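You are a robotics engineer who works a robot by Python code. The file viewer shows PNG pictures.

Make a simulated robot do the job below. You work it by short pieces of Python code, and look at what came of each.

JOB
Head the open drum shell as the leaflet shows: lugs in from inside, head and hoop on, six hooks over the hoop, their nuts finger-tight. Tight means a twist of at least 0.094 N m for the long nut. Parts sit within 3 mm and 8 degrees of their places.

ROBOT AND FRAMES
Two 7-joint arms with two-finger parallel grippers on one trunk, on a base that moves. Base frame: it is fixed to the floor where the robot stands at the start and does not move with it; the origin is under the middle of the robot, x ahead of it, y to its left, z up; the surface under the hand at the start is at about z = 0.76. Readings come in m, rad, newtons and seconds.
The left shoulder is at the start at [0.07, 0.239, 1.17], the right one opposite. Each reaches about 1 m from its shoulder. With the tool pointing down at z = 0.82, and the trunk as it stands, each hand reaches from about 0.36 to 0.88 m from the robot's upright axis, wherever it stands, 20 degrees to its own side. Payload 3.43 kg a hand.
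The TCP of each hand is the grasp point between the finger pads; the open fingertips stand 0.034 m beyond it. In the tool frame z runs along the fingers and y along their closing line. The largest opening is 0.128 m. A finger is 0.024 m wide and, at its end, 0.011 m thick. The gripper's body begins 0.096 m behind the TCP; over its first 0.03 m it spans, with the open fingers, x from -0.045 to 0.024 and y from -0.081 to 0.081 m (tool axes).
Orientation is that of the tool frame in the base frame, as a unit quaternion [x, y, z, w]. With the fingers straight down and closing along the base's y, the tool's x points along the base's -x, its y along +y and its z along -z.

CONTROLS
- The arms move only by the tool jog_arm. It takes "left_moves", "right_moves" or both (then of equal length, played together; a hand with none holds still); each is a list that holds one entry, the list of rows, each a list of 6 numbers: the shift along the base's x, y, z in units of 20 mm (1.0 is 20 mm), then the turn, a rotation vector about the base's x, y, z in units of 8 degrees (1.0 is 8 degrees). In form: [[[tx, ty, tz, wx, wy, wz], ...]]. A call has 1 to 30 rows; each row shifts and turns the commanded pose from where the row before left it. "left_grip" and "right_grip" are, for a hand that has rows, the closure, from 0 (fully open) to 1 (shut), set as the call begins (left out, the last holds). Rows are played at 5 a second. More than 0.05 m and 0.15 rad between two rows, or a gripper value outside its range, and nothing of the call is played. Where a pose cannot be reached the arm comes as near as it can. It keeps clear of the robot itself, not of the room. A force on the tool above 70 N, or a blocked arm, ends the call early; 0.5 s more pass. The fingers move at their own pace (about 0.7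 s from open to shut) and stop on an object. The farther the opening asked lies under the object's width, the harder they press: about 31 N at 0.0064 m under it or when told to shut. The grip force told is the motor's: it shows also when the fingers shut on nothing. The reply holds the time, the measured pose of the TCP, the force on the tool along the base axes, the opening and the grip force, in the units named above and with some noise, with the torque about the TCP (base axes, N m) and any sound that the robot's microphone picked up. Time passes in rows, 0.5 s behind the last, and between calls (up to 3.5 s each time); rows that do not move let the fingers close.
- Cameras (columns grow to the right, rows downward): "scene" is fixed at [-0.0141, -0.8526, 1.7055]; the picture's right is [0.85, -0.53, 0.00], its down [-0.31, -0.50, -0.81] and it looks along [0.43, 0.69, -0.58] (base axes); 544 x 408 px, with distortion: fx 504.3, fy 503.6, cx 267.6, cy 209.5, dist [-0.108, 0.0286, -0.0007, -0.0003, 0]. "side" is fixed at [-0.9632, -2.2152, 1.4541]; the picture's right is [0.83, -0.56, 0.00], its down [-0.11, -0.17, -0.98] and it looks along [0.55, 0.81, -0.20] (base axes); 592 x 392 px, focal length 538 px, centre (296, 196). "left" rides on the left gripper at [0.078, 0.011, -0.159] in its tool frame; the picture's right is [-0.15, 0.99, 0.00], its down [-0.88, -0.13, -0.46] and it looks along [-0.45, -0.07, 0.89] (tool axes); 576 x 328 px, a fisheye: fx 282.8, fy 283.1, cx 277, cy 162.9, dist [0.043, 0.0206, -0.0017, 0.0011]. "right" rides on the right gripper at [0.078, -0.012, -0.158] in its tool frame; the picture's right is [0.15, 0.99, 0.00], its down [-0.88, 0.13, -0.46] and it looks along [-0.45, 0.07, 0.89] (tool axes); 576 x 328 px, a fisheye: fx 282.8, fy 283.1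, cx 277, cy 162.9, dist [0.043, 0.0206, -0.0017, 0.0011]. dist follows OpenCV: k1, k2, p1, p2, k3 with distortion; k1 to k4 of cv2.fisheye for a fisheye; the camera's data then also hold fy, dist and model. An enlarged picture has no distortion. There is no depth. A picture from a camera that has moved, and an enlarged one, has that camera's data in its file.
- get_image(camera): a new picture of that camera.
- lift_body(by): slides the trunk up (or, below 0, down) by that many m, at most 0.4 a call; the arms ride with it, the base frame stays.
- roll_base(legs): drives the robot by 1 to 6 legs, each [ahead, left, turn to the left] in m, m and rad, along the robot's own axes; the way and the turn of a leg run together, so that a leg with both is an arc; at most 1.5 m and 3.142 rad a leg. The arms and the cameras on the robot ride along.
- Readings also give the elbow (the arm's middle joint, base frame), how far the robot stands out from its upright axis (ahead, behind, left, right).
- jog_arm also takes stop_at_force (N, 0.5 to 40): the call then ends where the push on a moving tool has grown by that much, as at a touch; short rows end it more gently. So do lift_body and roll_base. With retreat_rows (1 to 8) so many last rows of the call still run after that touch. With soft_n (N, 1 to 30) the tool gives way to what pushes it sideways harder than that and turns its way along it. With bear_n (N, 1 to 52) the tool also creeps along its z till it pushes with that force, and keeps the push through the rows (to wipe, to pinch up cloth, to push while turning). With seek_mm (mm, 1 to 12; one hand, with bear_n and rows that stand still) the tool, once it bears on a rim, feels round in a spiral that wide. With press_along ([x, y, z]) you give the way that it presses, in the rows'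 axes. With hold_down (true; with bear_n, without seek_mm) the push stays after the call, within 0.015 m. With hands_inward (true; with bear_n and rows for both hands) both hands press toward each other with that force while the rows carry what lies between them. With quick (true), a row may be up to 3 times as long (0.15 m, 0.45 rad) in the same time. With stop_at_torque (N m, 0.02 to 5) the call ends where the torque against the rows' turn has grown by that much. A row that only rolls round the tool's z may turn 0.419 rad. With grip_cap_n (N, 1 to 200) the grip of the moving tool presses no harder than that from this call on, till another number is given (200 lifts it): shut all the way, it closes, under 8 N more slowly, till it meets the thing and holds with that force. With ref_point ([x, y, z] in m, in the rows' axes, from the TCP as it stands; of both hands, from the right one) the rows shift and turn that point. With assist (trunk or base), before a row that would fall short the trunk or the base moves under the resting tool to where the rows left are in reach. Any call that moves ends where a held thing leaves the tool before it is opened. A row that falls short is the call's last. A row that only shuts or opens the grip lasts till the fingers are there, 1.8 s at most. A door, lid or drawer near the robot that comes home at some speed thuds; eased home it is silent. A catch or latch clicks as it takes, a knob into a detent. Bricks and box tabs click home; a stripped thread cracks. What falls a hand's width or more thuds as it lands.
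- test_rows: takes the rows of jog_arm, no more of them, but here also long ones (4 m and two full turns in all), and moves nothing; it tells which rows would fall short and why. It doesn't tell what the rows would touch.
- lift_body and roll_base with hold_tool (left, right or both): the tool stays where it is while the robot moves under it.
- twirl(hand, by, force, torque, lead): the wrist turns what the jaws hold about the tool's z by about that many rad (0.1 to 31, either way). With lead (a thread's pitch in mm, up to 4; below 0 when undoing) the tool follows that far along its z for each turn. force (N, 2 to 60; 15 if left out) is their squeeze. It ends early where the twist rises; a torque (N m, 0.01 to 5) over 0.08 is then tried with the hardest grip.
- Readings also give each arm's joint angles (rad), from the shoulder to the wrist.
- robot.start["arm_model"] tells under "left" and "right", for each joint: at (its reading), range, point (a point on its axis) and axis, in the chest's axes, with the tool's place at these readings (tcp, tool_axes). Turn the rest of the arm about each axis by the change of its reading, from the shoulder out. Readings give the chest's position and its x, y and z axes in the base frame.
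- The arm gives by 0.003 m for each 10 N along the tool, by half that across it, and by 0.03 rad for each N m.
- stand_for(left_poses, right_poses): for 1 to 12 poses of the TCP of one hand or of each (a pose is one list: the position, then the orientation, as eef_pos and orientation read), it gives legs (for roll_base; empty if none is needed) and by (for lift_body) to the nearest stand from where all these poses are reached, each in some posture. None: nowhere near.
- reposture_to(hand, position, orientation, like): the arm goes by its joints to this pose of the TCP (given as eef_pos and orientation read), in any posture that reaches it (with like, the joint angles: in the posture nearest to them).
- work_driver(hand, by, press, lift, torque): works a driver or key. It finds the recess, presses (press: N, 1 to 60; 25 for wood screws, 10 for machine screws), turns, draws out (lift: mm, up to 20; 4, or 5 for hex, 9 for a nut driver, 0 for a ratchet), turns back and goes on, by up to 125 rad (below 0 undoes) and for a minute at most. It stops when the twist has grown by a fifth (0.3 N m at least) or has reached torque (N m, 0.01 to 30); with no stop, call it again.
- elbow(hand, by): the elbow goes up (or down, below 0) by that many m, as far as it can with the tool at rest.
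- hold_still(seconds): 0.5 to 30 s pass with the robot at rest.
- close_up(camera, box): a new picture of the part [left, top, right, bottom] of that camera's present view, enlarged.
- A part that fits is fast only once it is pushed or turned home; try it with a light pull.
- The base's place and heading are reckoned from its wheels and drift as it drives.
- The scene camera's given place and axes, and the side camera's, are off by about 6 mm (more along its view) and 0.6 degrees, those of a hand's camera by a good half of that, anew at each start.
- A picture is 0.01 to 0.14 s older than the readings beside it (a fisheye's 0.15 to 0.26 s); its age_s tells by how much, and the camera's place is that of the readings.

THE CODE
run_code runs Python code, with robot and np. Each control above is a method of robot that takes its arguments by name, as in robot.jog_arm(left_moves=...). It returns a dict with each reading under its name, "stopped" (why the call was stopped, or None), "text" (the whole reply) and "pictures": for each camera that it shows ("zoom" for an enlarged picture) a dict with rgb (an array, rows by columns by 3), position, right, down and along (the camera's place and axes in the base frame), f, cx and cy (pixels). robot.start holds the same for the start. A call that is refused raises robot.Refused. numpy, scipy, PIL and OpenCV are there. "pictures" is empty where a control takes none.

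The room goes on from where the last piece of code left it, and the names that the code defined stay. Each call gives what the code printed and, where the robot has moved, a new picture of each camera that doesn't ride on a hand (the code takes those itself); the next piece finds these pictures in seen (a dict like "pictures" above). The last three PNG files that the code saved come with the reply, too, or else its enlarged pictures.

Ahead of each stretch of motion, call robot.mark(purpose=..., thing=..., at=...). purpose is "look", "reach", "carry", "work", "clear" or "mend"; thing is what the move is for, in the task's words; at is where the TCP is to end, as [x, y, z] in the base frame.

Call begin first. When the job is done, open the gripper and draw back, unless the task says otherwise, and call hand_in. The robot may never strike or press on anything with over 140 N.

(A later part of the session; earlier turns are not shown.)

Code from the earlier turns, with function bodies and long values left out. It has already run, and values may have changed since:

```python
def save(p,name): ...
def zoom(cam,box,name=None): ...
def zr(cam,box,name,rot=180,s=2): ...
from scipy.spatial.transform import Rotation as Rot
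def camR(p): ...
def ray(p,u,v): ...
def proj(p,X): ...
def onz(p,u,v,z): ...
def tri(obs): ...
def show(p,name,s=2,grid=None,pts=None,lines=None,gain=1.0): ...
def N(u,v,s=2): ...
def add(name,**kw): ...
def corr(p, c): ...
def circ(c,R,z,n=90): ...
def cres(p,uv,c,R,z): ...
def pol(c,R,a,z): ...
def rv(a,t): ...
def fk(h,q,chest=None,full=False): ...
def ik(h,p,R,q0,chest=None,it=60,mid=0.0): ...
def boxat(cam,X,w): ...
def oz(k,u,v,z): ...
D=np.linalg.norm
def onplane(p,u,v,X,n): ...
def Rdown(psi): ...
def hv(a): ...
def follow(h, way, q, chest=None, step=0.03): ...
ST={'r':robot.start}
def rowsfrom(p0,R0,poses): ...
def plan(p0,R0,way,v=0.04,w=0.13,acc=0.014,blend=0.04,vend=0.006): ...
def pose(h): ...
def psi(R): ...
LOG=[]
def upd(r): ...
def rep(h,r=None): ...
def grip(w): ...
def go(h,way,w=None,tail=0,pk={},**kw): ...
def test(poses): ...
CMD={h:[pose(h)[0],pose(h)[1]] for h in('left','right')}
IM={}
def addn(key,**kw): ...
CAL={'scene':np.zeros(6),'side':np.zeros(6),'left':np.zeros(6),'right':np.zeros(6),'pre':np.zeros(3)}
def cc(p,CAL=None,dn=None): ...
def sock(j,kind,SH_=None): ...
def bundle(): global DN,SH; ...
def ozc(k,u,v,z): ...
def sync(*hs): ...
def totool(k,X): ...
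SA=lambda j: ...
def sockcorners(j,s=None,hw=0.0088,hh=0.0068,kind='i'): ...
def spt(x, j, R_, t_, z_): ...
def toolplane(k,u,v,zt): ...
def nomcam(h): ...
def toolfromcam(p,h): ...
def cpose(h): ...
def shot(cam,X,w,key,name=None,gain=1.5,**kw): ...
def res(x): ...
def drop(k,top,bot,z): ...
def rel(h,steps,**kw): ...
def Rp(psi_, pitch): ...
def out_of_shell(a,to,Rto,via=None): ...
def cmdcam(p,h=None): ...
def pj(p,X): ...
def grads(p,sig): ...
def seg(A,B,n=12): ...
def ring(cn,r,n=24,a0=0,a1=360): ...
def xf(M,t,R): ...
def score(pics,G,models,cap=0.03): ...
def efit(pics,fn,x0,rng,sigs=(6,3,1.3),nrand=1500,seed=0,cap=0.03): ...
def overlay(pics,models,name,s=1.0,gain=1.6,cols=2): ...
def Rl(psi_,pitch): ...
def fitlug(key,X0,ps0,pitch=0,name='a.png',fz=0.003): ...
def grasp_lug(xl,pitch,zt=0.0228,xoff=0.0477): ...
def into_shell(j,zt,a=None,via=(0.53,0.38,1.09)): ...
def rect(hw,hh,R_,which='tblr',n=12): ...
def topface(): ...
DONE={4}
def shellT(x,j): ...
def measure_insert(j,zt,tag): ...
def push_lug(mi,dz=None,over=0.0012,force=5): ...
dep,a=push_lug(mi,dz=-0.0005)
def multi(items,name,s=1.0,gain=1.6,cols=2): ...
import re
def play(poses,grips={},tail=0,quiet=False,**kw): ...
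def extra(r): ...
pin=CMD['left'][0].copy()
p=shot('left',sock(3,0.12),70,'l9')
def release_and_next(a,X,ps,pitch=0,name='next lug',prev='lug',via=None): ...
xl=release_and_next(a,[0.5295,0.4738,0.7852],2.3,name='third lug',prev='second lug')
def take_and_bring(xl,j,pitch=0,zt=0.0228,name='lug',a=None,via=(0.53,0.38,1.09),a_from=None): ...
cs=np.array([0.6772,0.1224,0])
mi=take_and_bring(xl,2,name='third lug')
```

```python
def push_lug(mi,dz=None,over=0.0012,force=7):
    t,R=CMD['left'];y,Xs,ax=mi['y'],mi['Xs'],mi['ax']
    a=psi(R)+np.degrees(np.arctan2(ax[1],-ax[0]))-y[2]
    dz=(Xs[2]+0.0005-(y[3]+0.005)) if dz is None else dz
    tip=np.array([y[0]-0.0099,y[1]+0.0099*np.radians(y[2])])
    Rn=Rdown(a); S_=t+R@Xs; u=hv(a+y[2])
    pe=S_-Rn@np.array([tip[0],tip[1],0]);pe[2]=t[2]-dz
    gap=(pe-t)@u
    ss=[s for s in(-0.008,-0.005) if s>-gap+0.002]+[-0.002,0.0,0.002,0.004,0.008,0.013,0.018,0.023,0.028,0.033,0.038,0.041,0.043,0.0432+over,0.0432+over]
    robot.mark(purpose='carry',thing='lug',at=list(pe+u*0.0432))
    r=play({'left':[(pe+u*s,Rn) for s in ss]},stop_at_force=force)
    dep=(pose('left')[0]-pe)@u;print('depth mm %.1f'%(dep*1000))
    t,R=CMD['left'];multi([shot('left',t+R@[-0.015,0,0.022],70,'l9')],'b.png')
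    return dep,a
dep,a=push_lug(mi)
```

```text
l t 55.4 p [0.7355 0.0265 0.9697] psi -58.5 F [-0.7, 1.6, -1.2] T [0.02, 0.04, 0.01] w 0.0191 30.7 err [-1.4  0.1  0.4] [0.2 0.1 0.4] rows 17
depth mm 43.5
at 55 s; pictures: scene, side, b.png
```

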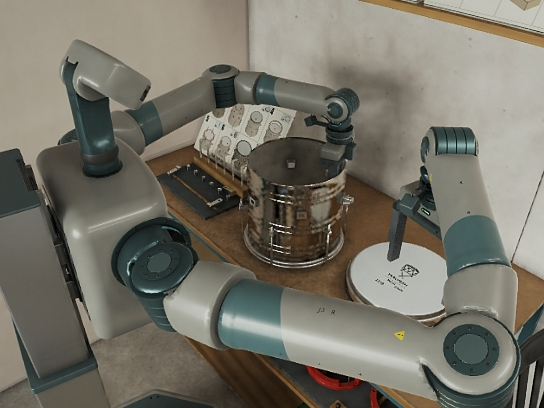

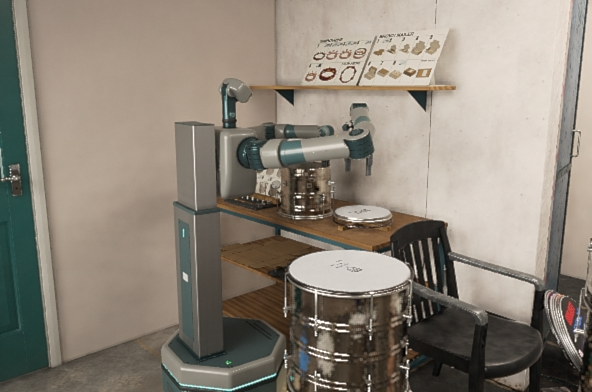

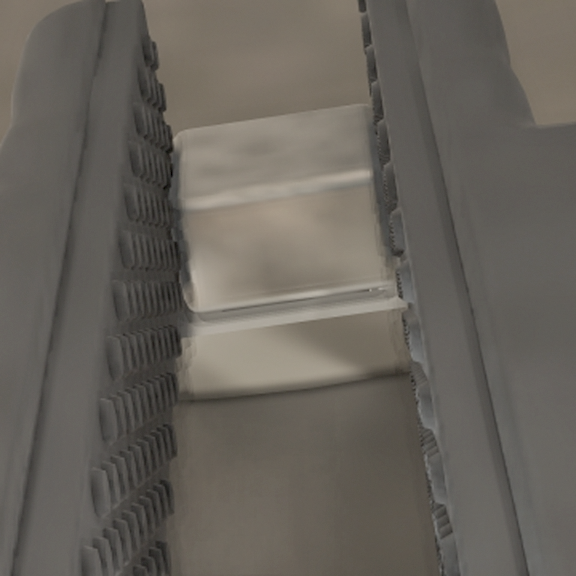

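```python
DONE.add(2)
xl=release_and_next(a,[0.5612,0.3778,0.7852],10.5,name='fourth lug',prev='third lug')
```

```text
test: every row is in reach
l t 61.1 p [0.514  0.3688 0.8509] psi 10.6 F [-0.1, -0.4, -0.6] T [-0.01, 0.01, 0.0] w 0.029 0.0 err [-0.3 -0.3  0.9] [-0.2 -0.   0.1] rows 20
lug [ 0.5602  0.3787  0.7852 11.9705] 2.47 free-z dz 0.0027 2.4
at 61 s; pictures: scene, side, a.png
```

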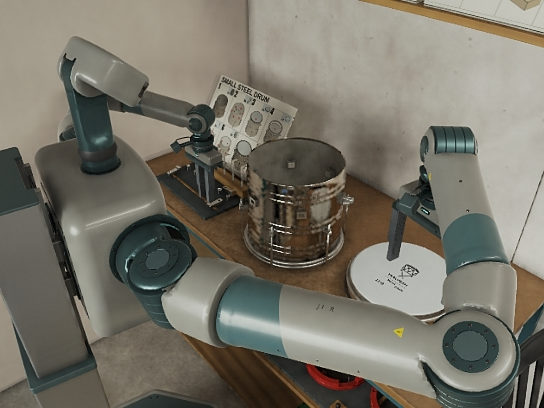

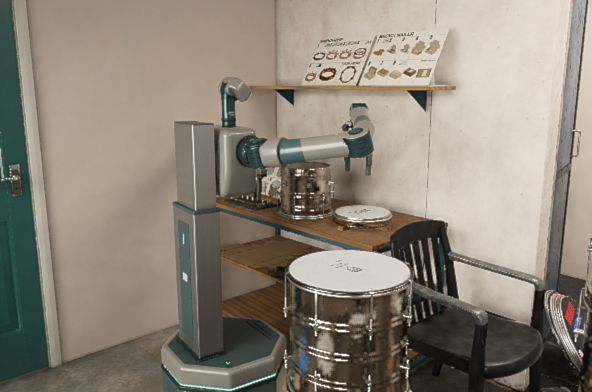

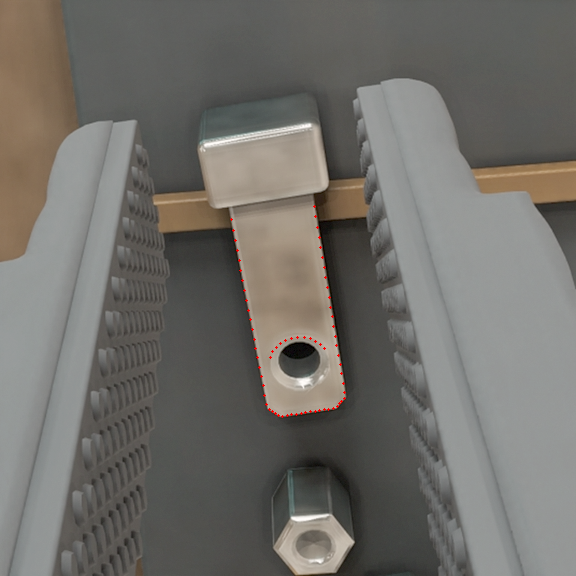

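```python
mi=take_and_bring(xl,1,zt=0.0235,name='fourth lug',via=(0.52,0.36,1.09))
```

```text
l t 62.5 p [0.5125 0.3679 0.8084] psi 12.1 F [-0.7, -0.1, -0.4] T [0.02, -0.02, -0.03] w 0.029 0.1 err [-1.1 -0.9 -0.3] [-0.1  0.3  0.1] rows 4
l t 63.2 p [0.5125 0.3679 0.8083] psi 11.8 F [-0.13, 0.16, 0.29] T [0.01, -0.01, 0.02] w 0.0189 30.6 err [-1.1 -0.9 -0.4] [ 0.1  0.  -0.2] rows 1
test: every row is in reach
l t 69.2 p [0.6502 0.0708 0.9704] psi -117.6 F [-0.05, -0.23, -0.64] T [0.02, -0.04, -0.02] w 0.0189 30.7 err [-0.1 -0.8  0.7] [0.3 0.  0.3] rows 26
shell [0.6778 0.1228 0.9416] [181.8185  -0.34    -0.0247] 2.09
lug in tool [-49.3366   0.5186  23.5   ] yaw 0.7 2.19 free dz mm -1.8
socket in tool [-68.0586  -0.3174  27.4336] axis [-1.     -0.0056 -0.005 ]
at 69 s; pictures: scene, side, a.png
```

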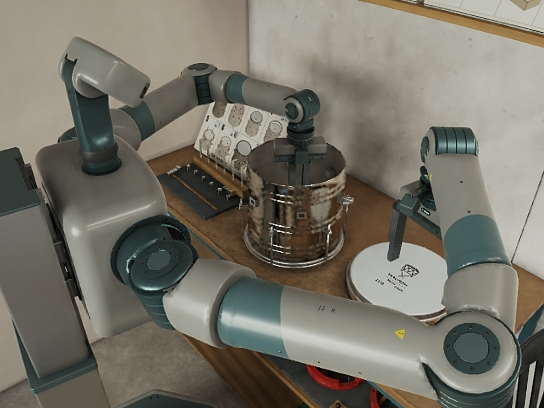

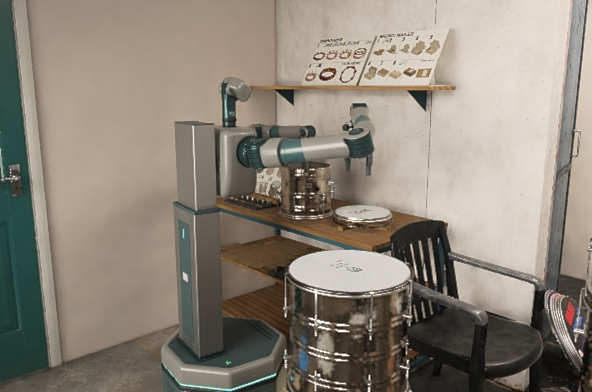

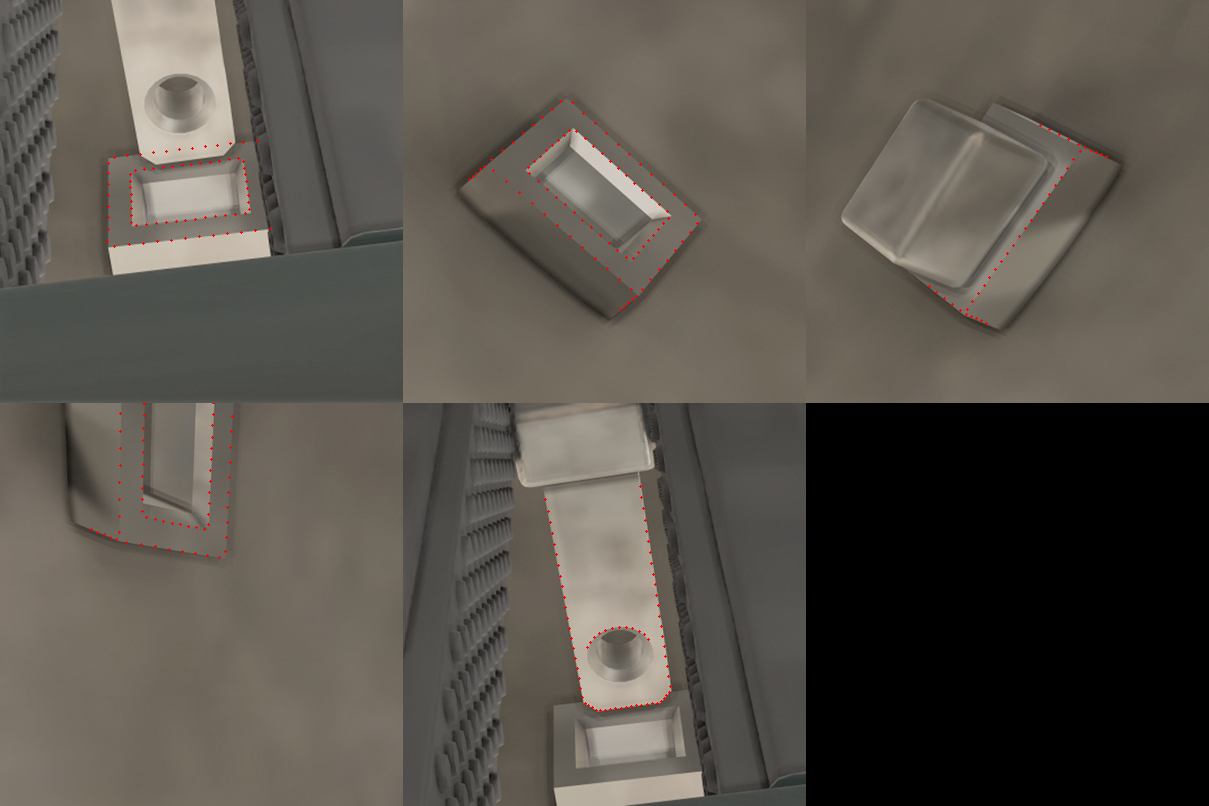

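```python
def setzt(mi,zt):
    y=mi['y'];o=np.array([0.0777,0.0115,-0.159])+CAL['left'][:3];d=np.array([y[0],y[1],y[3]])-o;X=o+d*(zt-o[2])/d[2];mi['y']=np.array([X[0],X[1],y[2],zt])
setzt(mi,0.0224)
dep,a=push_lug(mi)
```

```text
l t 72.6 p [0.6251 0.0238 0.9698] psi -118.7 F [1.5, 1.4, 0.2] T [0.05, -0.06, 0.01] w 0.0189 31.1 err [ 0.2 -0.1  0.6] [0.4 0.1 0.2] rows 16
depth mm 44.4
at 73 s; pictures: scene, side, b.png
```

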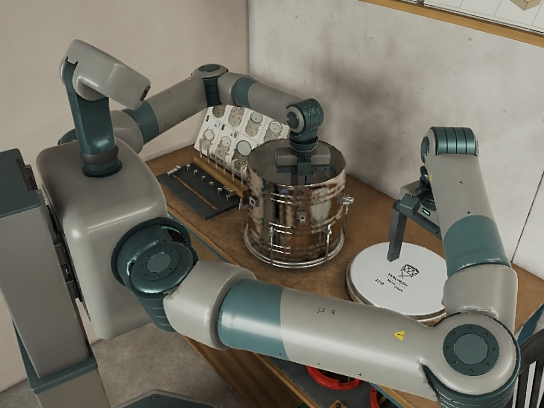

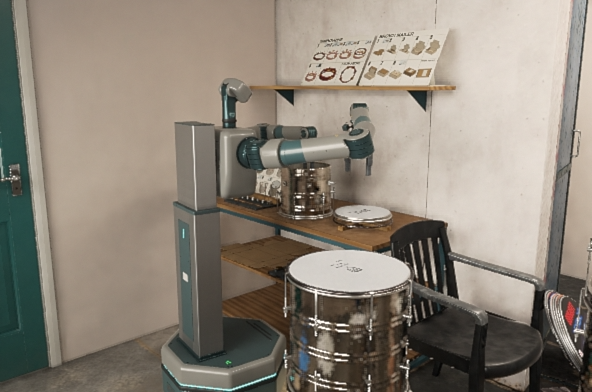

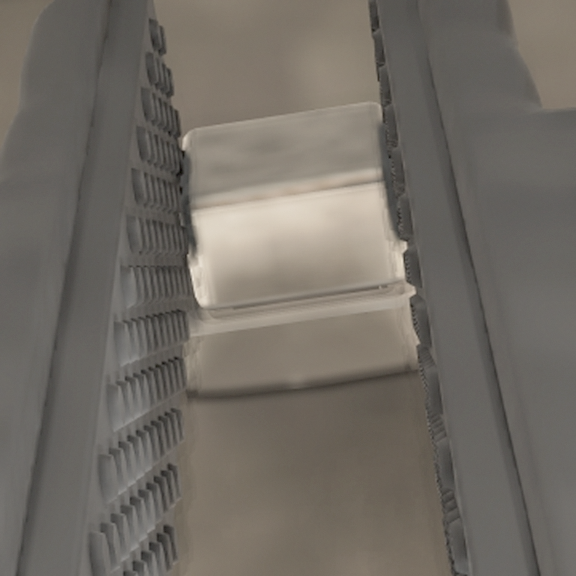

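```python
DONE.add(1)
xl=release_and_next(a,[0.4945,0.6283,0.7852],-161,name='fifth lug',prev='fourth lug')
print(ST['r']['left_joint angles'],ST['r']['left_elbow'])
```

```text
test: every row is in reach
l t 79.4 p [0.5395 0.6436 0.8517] psi -160.4 F [-0.1, 0.2, 0.1] T [-0.03, -0.01, -0.02] w 0.0291 0.1 err [-0.1 -0.2  1.7] [0.1 0.1 0.6] rows 24
lug [   0.4933    0.6279    0.7852 -161.6186] 2.43 free-z dz 0.0035 2.4
[1.333, 1.508, -1.541, 1.492, 1.571, -1.363, -2.819] [0.2046, 0.6068, 1.1559]
at 79 s; pictures: scene, side, a.png
```

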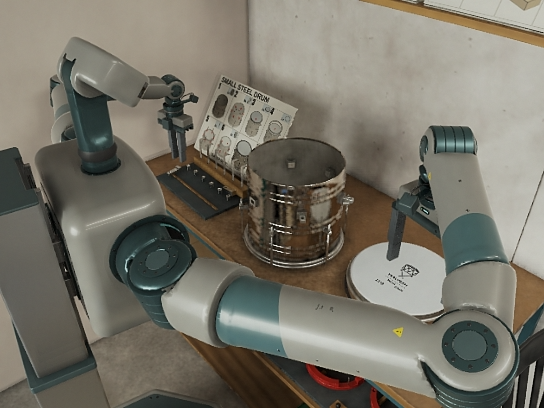

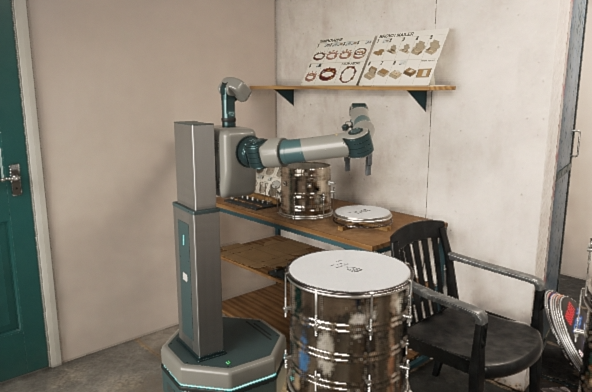

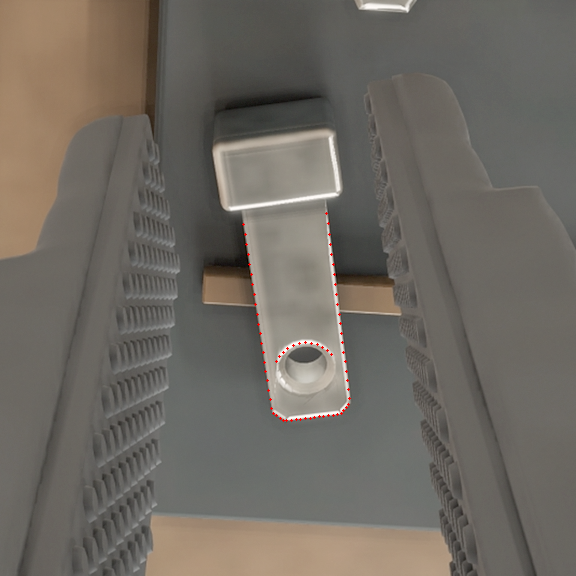

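```python
g=xl[:3]+Rl(xl[3],0)@np.array([-0.0477,0,0.0228])
for a in(-237.9,-177.9):
    way=[(g,Rdown(-161.6)),(g+[0,0,0.06],Rdown(-161.6)),(np.array([0.53,0.38,1.09]),Rdown(-175),0.08),(cs+hv(a)*0.035+[0,0,1.09],Rdown(a),0.05),(cs+hv(a)*0.04+[0,0,0.975],Rdown(a),0.02),(cs+hv(a)*0.112+[0,0,0.969],Rdown(a))]
    test({'left':plan(*CMD['left'],way)})
```

```text
test: left hand would fall short: row 24 (row 24: joint 7 at its end (1 is at the shoulder); short by 0.016 m and 0.0 rad; another posture of the arm reaches the last pose; with assist the robot looks for a place from which the rows are in reach)
test: every row is in reach
at 79 s; pictures: scene, side
```

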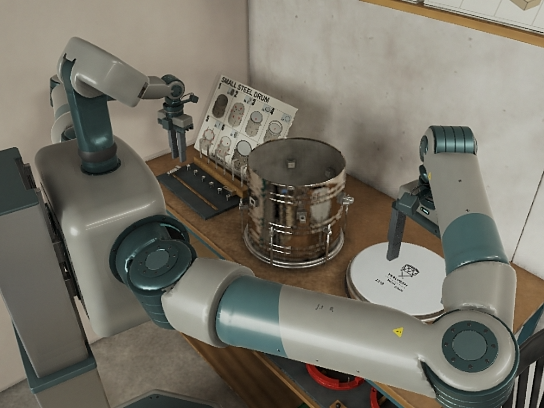

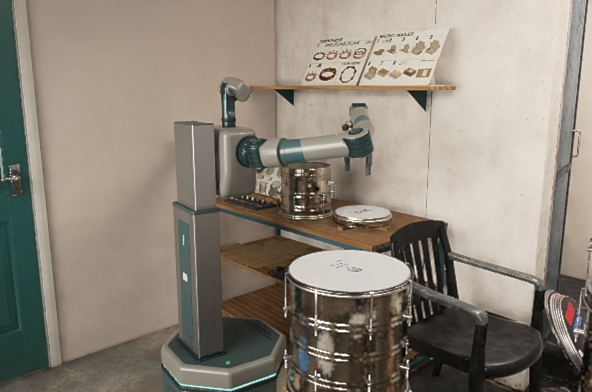

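```python
mi=take_and_bring(xl,0,name='fifth lug',via=(0.52,0.40,1.09))
print(LOG[-2]['left_eef_pos'])
```

```text
l t 80.8 p [0.5369 0.6431 0.8084] psi -161.0 F [-0.1, -0.1, 0.8] T [0.01, 0.01, 0.02] w 0.0291 0.0 err [-1.7  0.1  0.4] [-0.   0.1  0.6] rows 4
l t 81.3 p [0.5371 0.6431 0.8081] psi -161.5 F [0.0, 0.15, 0.35] T [0.02, 0.06, 0.02] w 0.0192 30.7 err [-1.5  0.1  0.1] [-0.   0.2  0.1] rows 1
test: every row is in reach
l t 87.5 p [0.617  0.1202 0.9688] psi -177.7 F [0.13, 0.02, -0.58] T [-0.02, -0.01, -0.01] w 0.0192 30.9 err [-2.7 -0.1 -0.2] [ 0.1 -0.1  0.2] rows 25
shell [0.6784 0.1216 0.9421] [181.9067  -0.1948   0.1   ] 2.17
lug in tool [-46.1287  -0.4596  22.8   ] yaw -0.6 2.26 free dz mm -0.4
socket in tool [-67.5371   0.2917  26.6683] axis [-1.     -0.0041 -0.0019]
[0.5371, 0.6431, 0.8081]
at 88 s; pictures: scene, side, a.png
```

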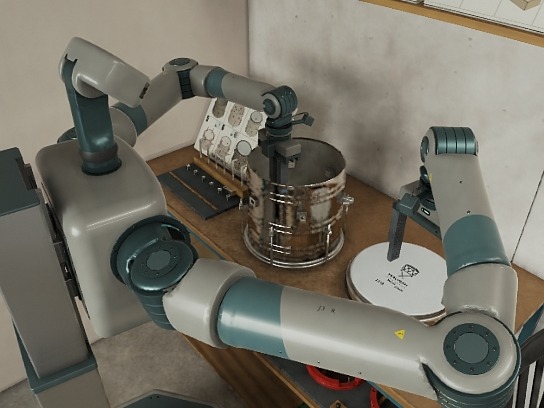

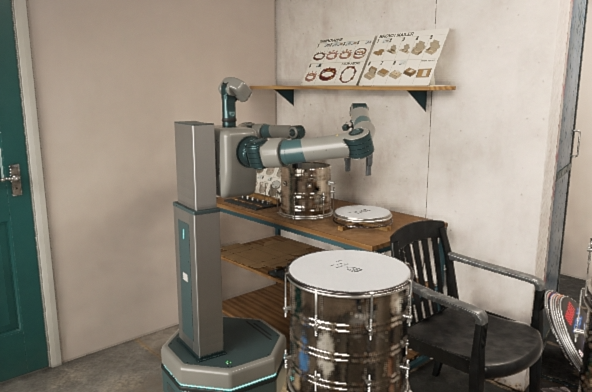

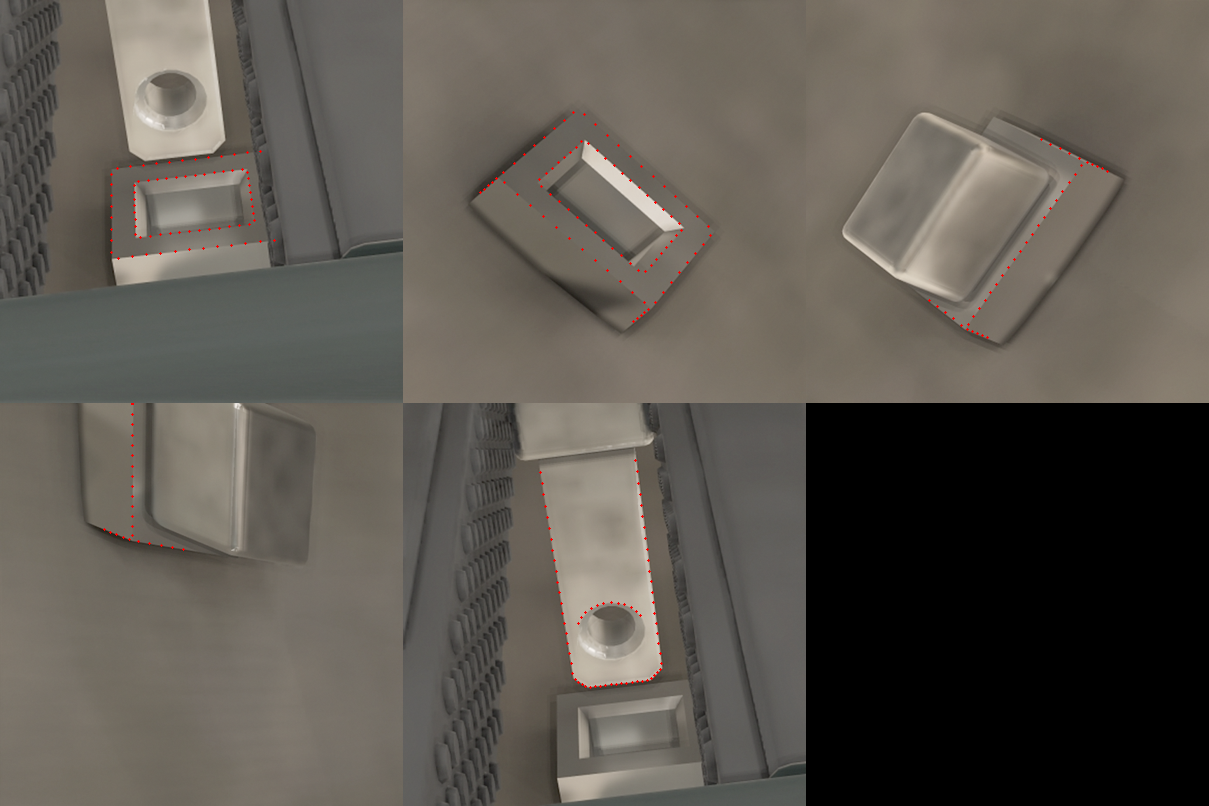

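```python
setzt(mi,0.0225)
dep,a=push_lug(mi)
multi([shot('side',sock(0,0.15),40,'t0'),shot('scene',sock(0,0.15),40,'t1')],'a.png')
```

```text
l t 91.1 p [0.5634 0.1171 0.9687] psi -177.3 F [1.8, 0.0, 0.1] T [0.03, -0.07, 0.02] w 0.0192 31.0 err [-0.3 -0.8 -0.6] [ 0.1 -0.1  0.2] rows 17
depth mm 44.7
at 91 s; pictures: scene, side, b.png, a.png
```

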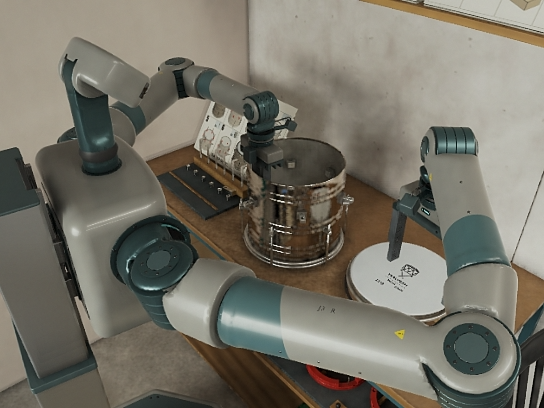

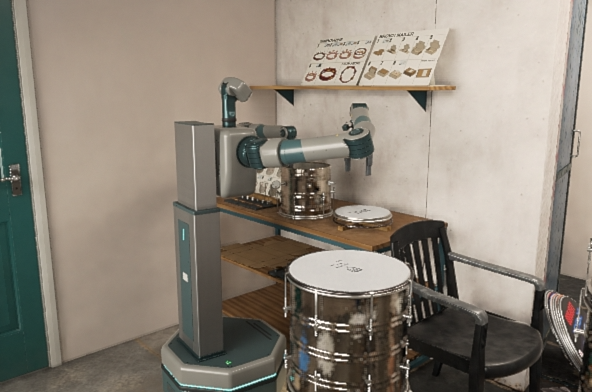

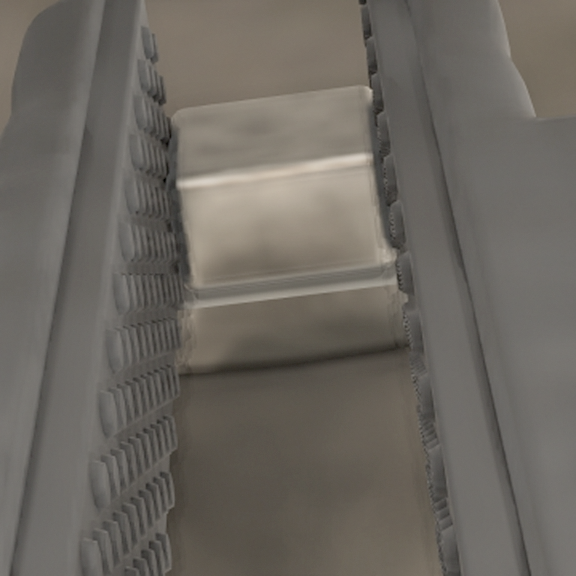

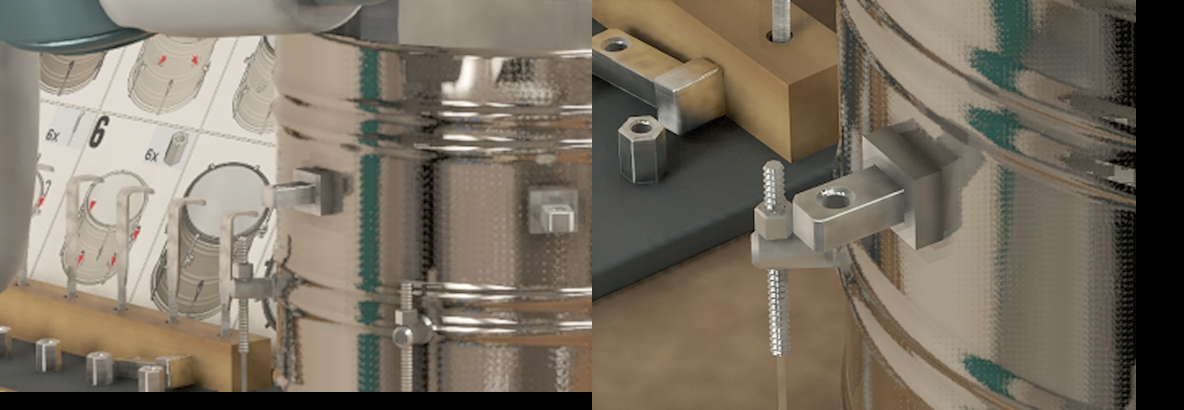

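```python
DONE.add(0)
robot.mark(purpose='clear',thing='fifth lug',at=list(CMD['left'][0]))
play({'left':[tuple(CMD['left'])]},{'left':grip(0.029)},quiet=True)
X6=np.array([0.6180,0.4397,0.7822]);mid=X6-hv(100)*0.0177
g=np.r_[(mid-hv(7)*0.006)[:2],0.862]
p0,R0=CMD['left']
way=[(p0-hv(a)*0.022+[0,0,0.012],R0,0.012),(np.r_[(p0-hv(a)*0.04)[:2],1.088],R0,0.03),(np.array([0.585,0.28,1.088]),Rdown(-95),0.05)]
way2=[(np.array([0.595,0.41,1.03]),Rdown(-20),0.05),(g+[0,0,0.05],Rdown(8),0.03),(g,Rdown(8))]
ps=plan(p0,R0,way+way2);print(len(ps));test({'left':ps})
for p_,R_ in ps[::2]: print(p_.round(3),round(psi(R_)),round(D((p_-cs)[:2]),3))
```

```text
32
test: every row is in reach
[0.577 0.118 0.976] -177 0.101
[0.595 0.119 1.038] -177 0.082
[0.602 0.135 1.088] -170 0.076
[0.599 0.163 1.088] -155 0.089
[0.595 0.192 1.088] -140 0.107
[0.592 0.22  1.088] -126 0.13
[0.589 0.249 1.088] -111 0.154
[0.586 0.277 1.087] -97 0.179
[0.587 0.303 1.078] -82 0.202
[0.589 0.328 1.067] -67 0.224
[0.591 0.353 1.055] -53 0.246
[0.593 0.378 1.044] -38 0.27
[0.595 0.403 1.03 ] -24 0.292
[0.603 0.415 0.984] -9 0.301
[0.613 0.42  0.922] 5 0.305
[0.615 0.422 0.873] 8 0.306
at 92 s; pictures: scene, side
```

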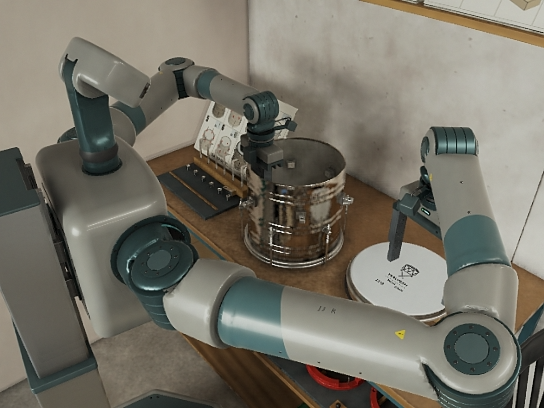

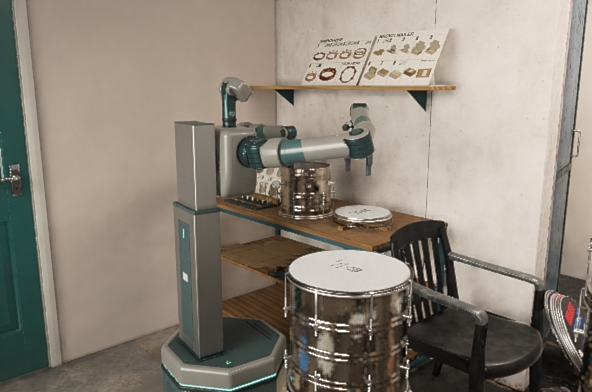

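```python
robot.mark(purpose='reach',thing='sixth lug',at=list(g))
play({'left':ps[:6]},quiet=True)
play({'left':ps[6:]},{'left':grip(0.068)},tail=1)
shot('left',mid,130,'hov')
xl=fitlug('hov',X6,100,4,name='b.png')
show(cmdcam(IM['hov']),'a.png',gain=1.5)
```

```text
l t 100.4 p [0.6148 0.4204 0.8619] psi 8.5 F [-0.6, -0.8, 0.3] T [0.01, 0.01, -0.03] w 0.0683 0.0 err [-0.3 -1.1 -0.1] [-0.2  0.1  0.5] rows 27
lug [ 0.6177  0.4416  0.7822 99.9706] 2.37 free-z dz 0.0042 2.36
at 100 s; pictures: scene, side, b.png, a.png
```

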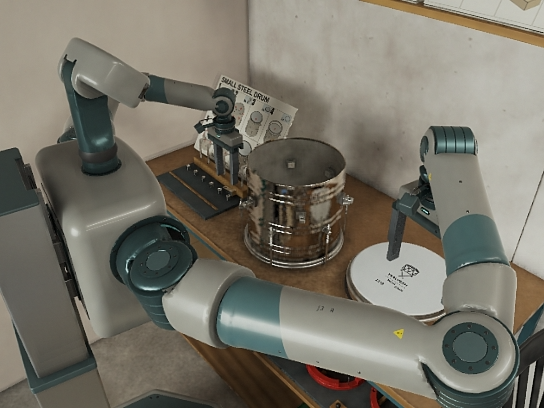

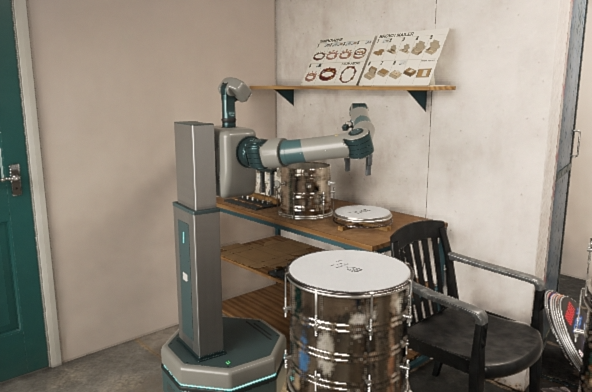

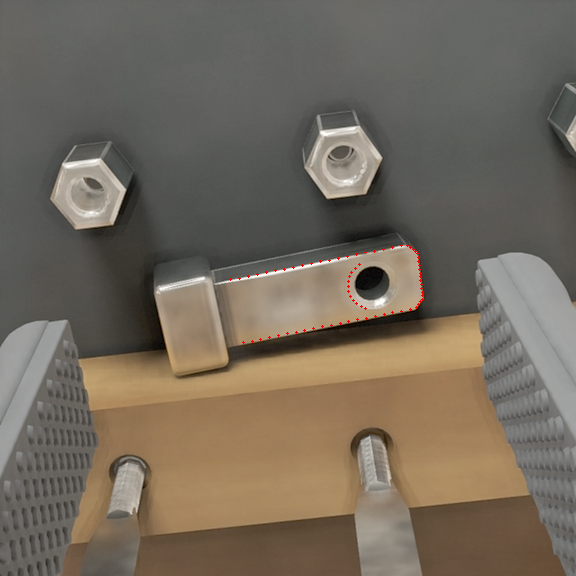

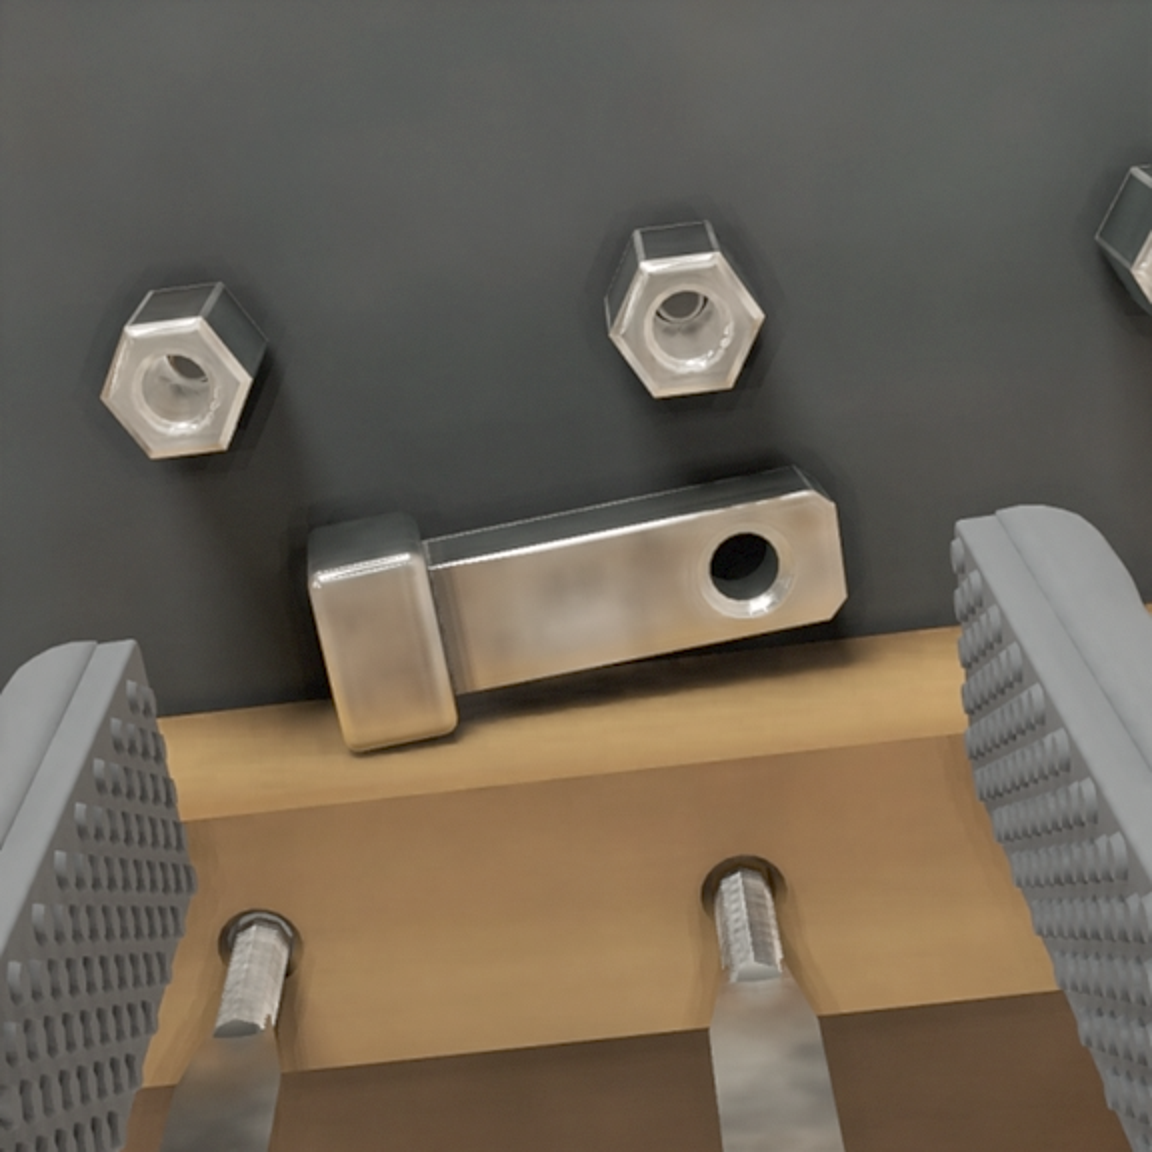

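```python
q=cmdcam(IM['hov']);oq=lambda u,v,z:onz(q,*N(u,v),z)
A=oq(185,820,0.801);B=oq(965,735,0.801);n6=oq(176,391,0.789);n5=oq(686,329,0.789)
mid=xl[:3]-hv(xl[3])*0.0177
g=mid-hv(9)*0.0045;g[2]=0.809;Rg=Rdown(9)
for nm,X in[('rackA',A),('rackB',B),('n6',n6),('n5',n5),('mid',mid)]: print(nm,X,(Rg.T@(X-g)*1000).round(1))
print(np.degrees(np.arctan2(*(B-A)[1::-1])))
```

```text
rackA [0.6373 0.3839 0.801 ] [-14.6 -42.4   8. ]
rackB [0.6288 0.462  0.801 ] [-18.4  36.1   8. ]
n6 [0.5968 0.3845 0.789 ] [ 25.3 -35.5  20. ]
n5 [0.5913 0.4342 0.789 ] [23.  14.5 20. ]
mid [0.6207 0.4242 0.7822] [-4.5  0.  26.8]
96.2026778387111
at 100 s; pictures: none, as the robot has not moved
```

```python
g=mid-hv(9)*0.006;g[2]=0.809;Rg=Rdown(9.5)
robot.mark(purpose='reach',thing='sixth lug',at=list(g))
r=go('left',[(g,Rg)],pk=dict(v=0.02,acc=0.01))
r=play({'left':[(g,Rg)]},{'left':1.0})
multi([shot('left',mid,130,'t0')],'a.png')
assert 0.05<r['left_gripper_width']<0.058
g2=np.array([0.497,0.425,0.8093])
robot.mark(purpose='carry',thing='sixth lug',at=list(g2))
r=go('left',[(g+[-0.002,0,0.042],Rg,0.015),(g2+[0,0,0.042],Rg,0.02),(g2,Rg)],pk=dict(v=0.03,acc=0.01))
multi([IM['t0'],shot('left',g2-[0,0,.028],130,'t1')],'a.png')
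```

```text
l t 101.9 p [0.6146 0.4223 0.8101] psi 9.9 F [0.5, -1.1, 0.2] T [-0.03, -0.03, -0.02] w 0.0683 0.1 err [-0.2 -0.9  1.1] [ 0.1 -0.1  0.4] rows 4
l t 102.9 p [0.6144 0.4225 0.8098] psi 9.9 F [0.0, 0.08, 0.06] T [-0.01, -0.05, 0.0] w 0.0541 31.5 err [-0.4 -0.7  0.8] [0.1 0.  0.4] rows 1
l t 105.3 p [0.4964 0.4242 0.8094] psi 9.9 F [-0.4, 0.9, -0.5] T [0.01, 0.0, -0.02] w 0.0541 31.1 err [-0.6 -0.8  0.1] [0.1 0.  0.4] rows 9
at 105 s; pictures: scene, side, a.png
```

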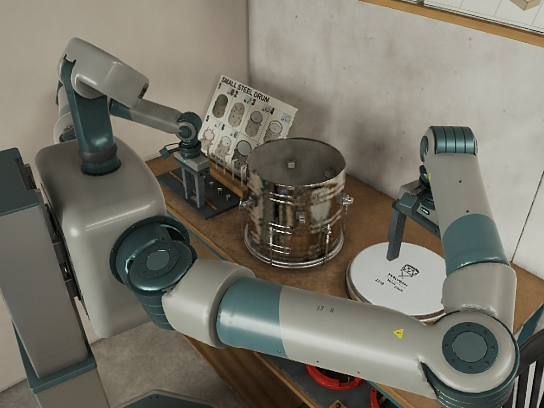

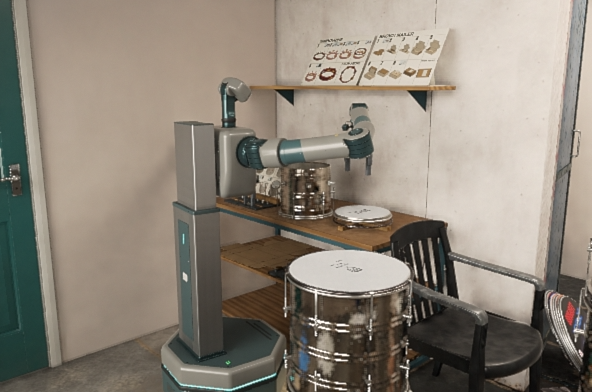

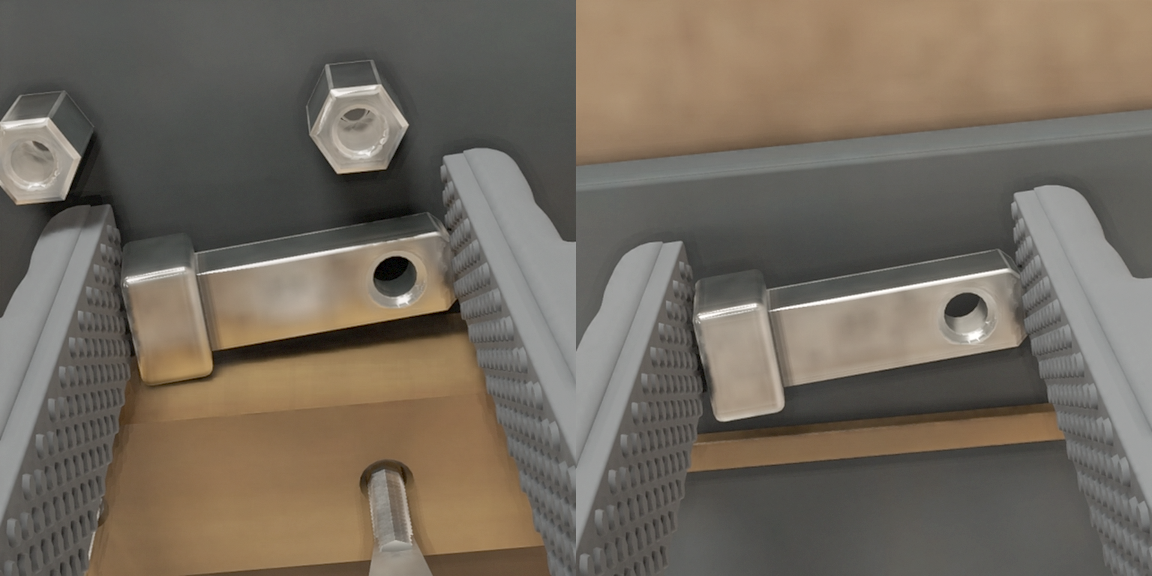

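```python
robot.mark(purpose='clear',thing='sixth lug',at=list(g2+[0,0,0.03]))
play({'left':[(g2,Rg)]},{'left':grip(0.064)},quiet=True)
go('left',[(g2+[0,0,0.03],Rg)],quiet=True)
Xh=g2+hv(9.5)*0.006+hv(99.5)*0.0177;Xh[2]=0.7822
gh=Xh-hv(99.5)*0.0477;gh[2]=0.848
robot.mark(purpose='reach',thing='sixth lug',at=list(gh))
r=go('left',[(gh,Rp(-80.5,-4))],w=0.029,tail=1)
shot('left',Xh-hv(100)*0.015,120,'hov')
xl=fitlug('hov',Xh,99.5,4)
```

```text
l t 110.4 p [0.5067 0.3952 0.8485] psi -80.1 F [-0.5, 1.0, 0.9] T [0.01, -0.02, 0.0] w 0.0293 0.0 err [-1.2 -1.2  0.5] [0.1 0.4 0.4] rows 16
lug [ 0.5016  0.4441  0.7822 98.8314] 2.54 free-z dz 0.0014 2.49
at 110 s; pictures: scene, side, a.png
```

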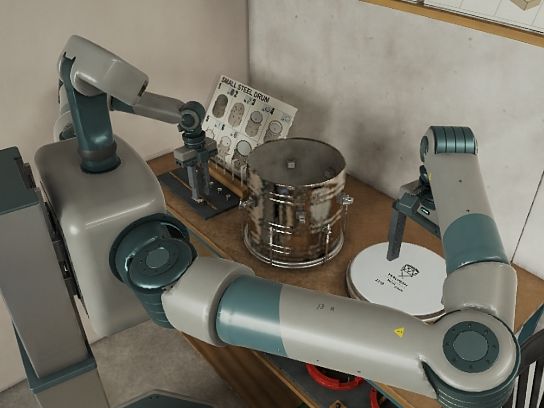

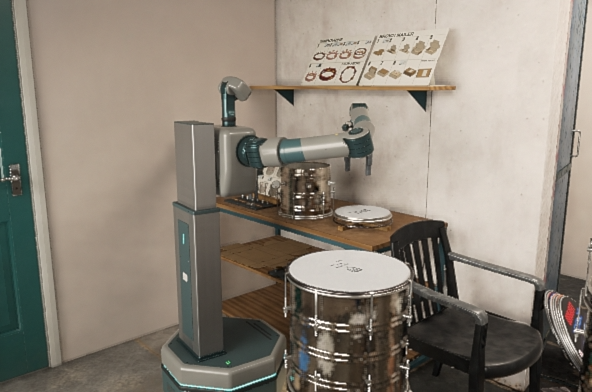

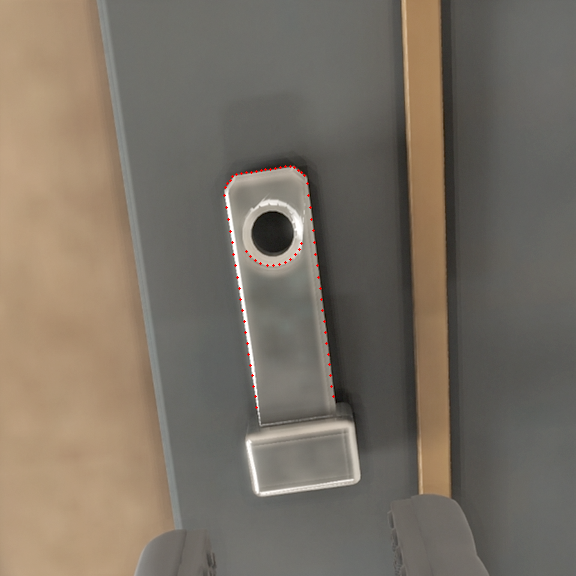

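```python
zt=0.0253
g=xl[:3]+Rl(xl[3],4)@np.array([-0.0477,0,zt]);Rg=Rp(xl[3]-180,-4)
robot.mark(purpose='reach',thing='sixth lug',at=list(g))
go('left',[(g,Rg)],pk=dict(v=0.02,acc=0.01))
r=play({'left':[(g,Rg)]},{'left':1.0})
assert 0.017<r['left_gripper_width']<0.021
a=121.9;z=0.9416+zt+0.005
way=[(g+[0,0,0.06],Rg),(np.array([0.53,0.37,1.09]),Rdown(-70),0.08),(cs+hv(a)*0.03+[0,0,1.09],Rdown(a-180),0.05),(cs+hv(a)*0.035+[0,0,z+0.006],Rdown(a-180),0.02),(cs+hv(a)*0.048+[0,0,z],Rdown(a-180))]
pp={'left':plan(*CMD['left'],way)};assert 'every row' in test(pp)
robot.mark(purpose='carry',thing='sixth lug',at=list(way[-1][0]))
play(pp,tail=2)
p=shot('left',sock(5,0.11),110,'m0','a.png');save(p['raw'],'b.png')
```

```text
l t 111.5 p [0.5073 0.3986 0.8114] psi -80.5 F [0.2, 0.7, -0.4] T [-0.02, 0.01, 0.0] w 0.0293 0.0 err [-1.3 -0.2  0.6] [-0.   0.4  0.6] rows 3
l t 112.1 p [0.5068 0.3986 0.8112] psi -81.0 F [0.16, -0.05, 0.37] T [0.0, -0.04, -0.02] w 0.0191 30.9 err [-1.8 -0.2  0.4] [-0.1  0.3  0.2] rows 1
test: every row is in reach
l t 116.9 p [0.6502 0.1626 0.9706] psi -57.8 F [0.02, 0.12, -0.84] T [-0.01, -0.01, 0.0] w 0.0191 31.5 err [-1.6 -0.6 -1.3] [-0.1  0.1  0.3] rows 20
at 117 s; pictures: scene, side, a.png, b.png
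```

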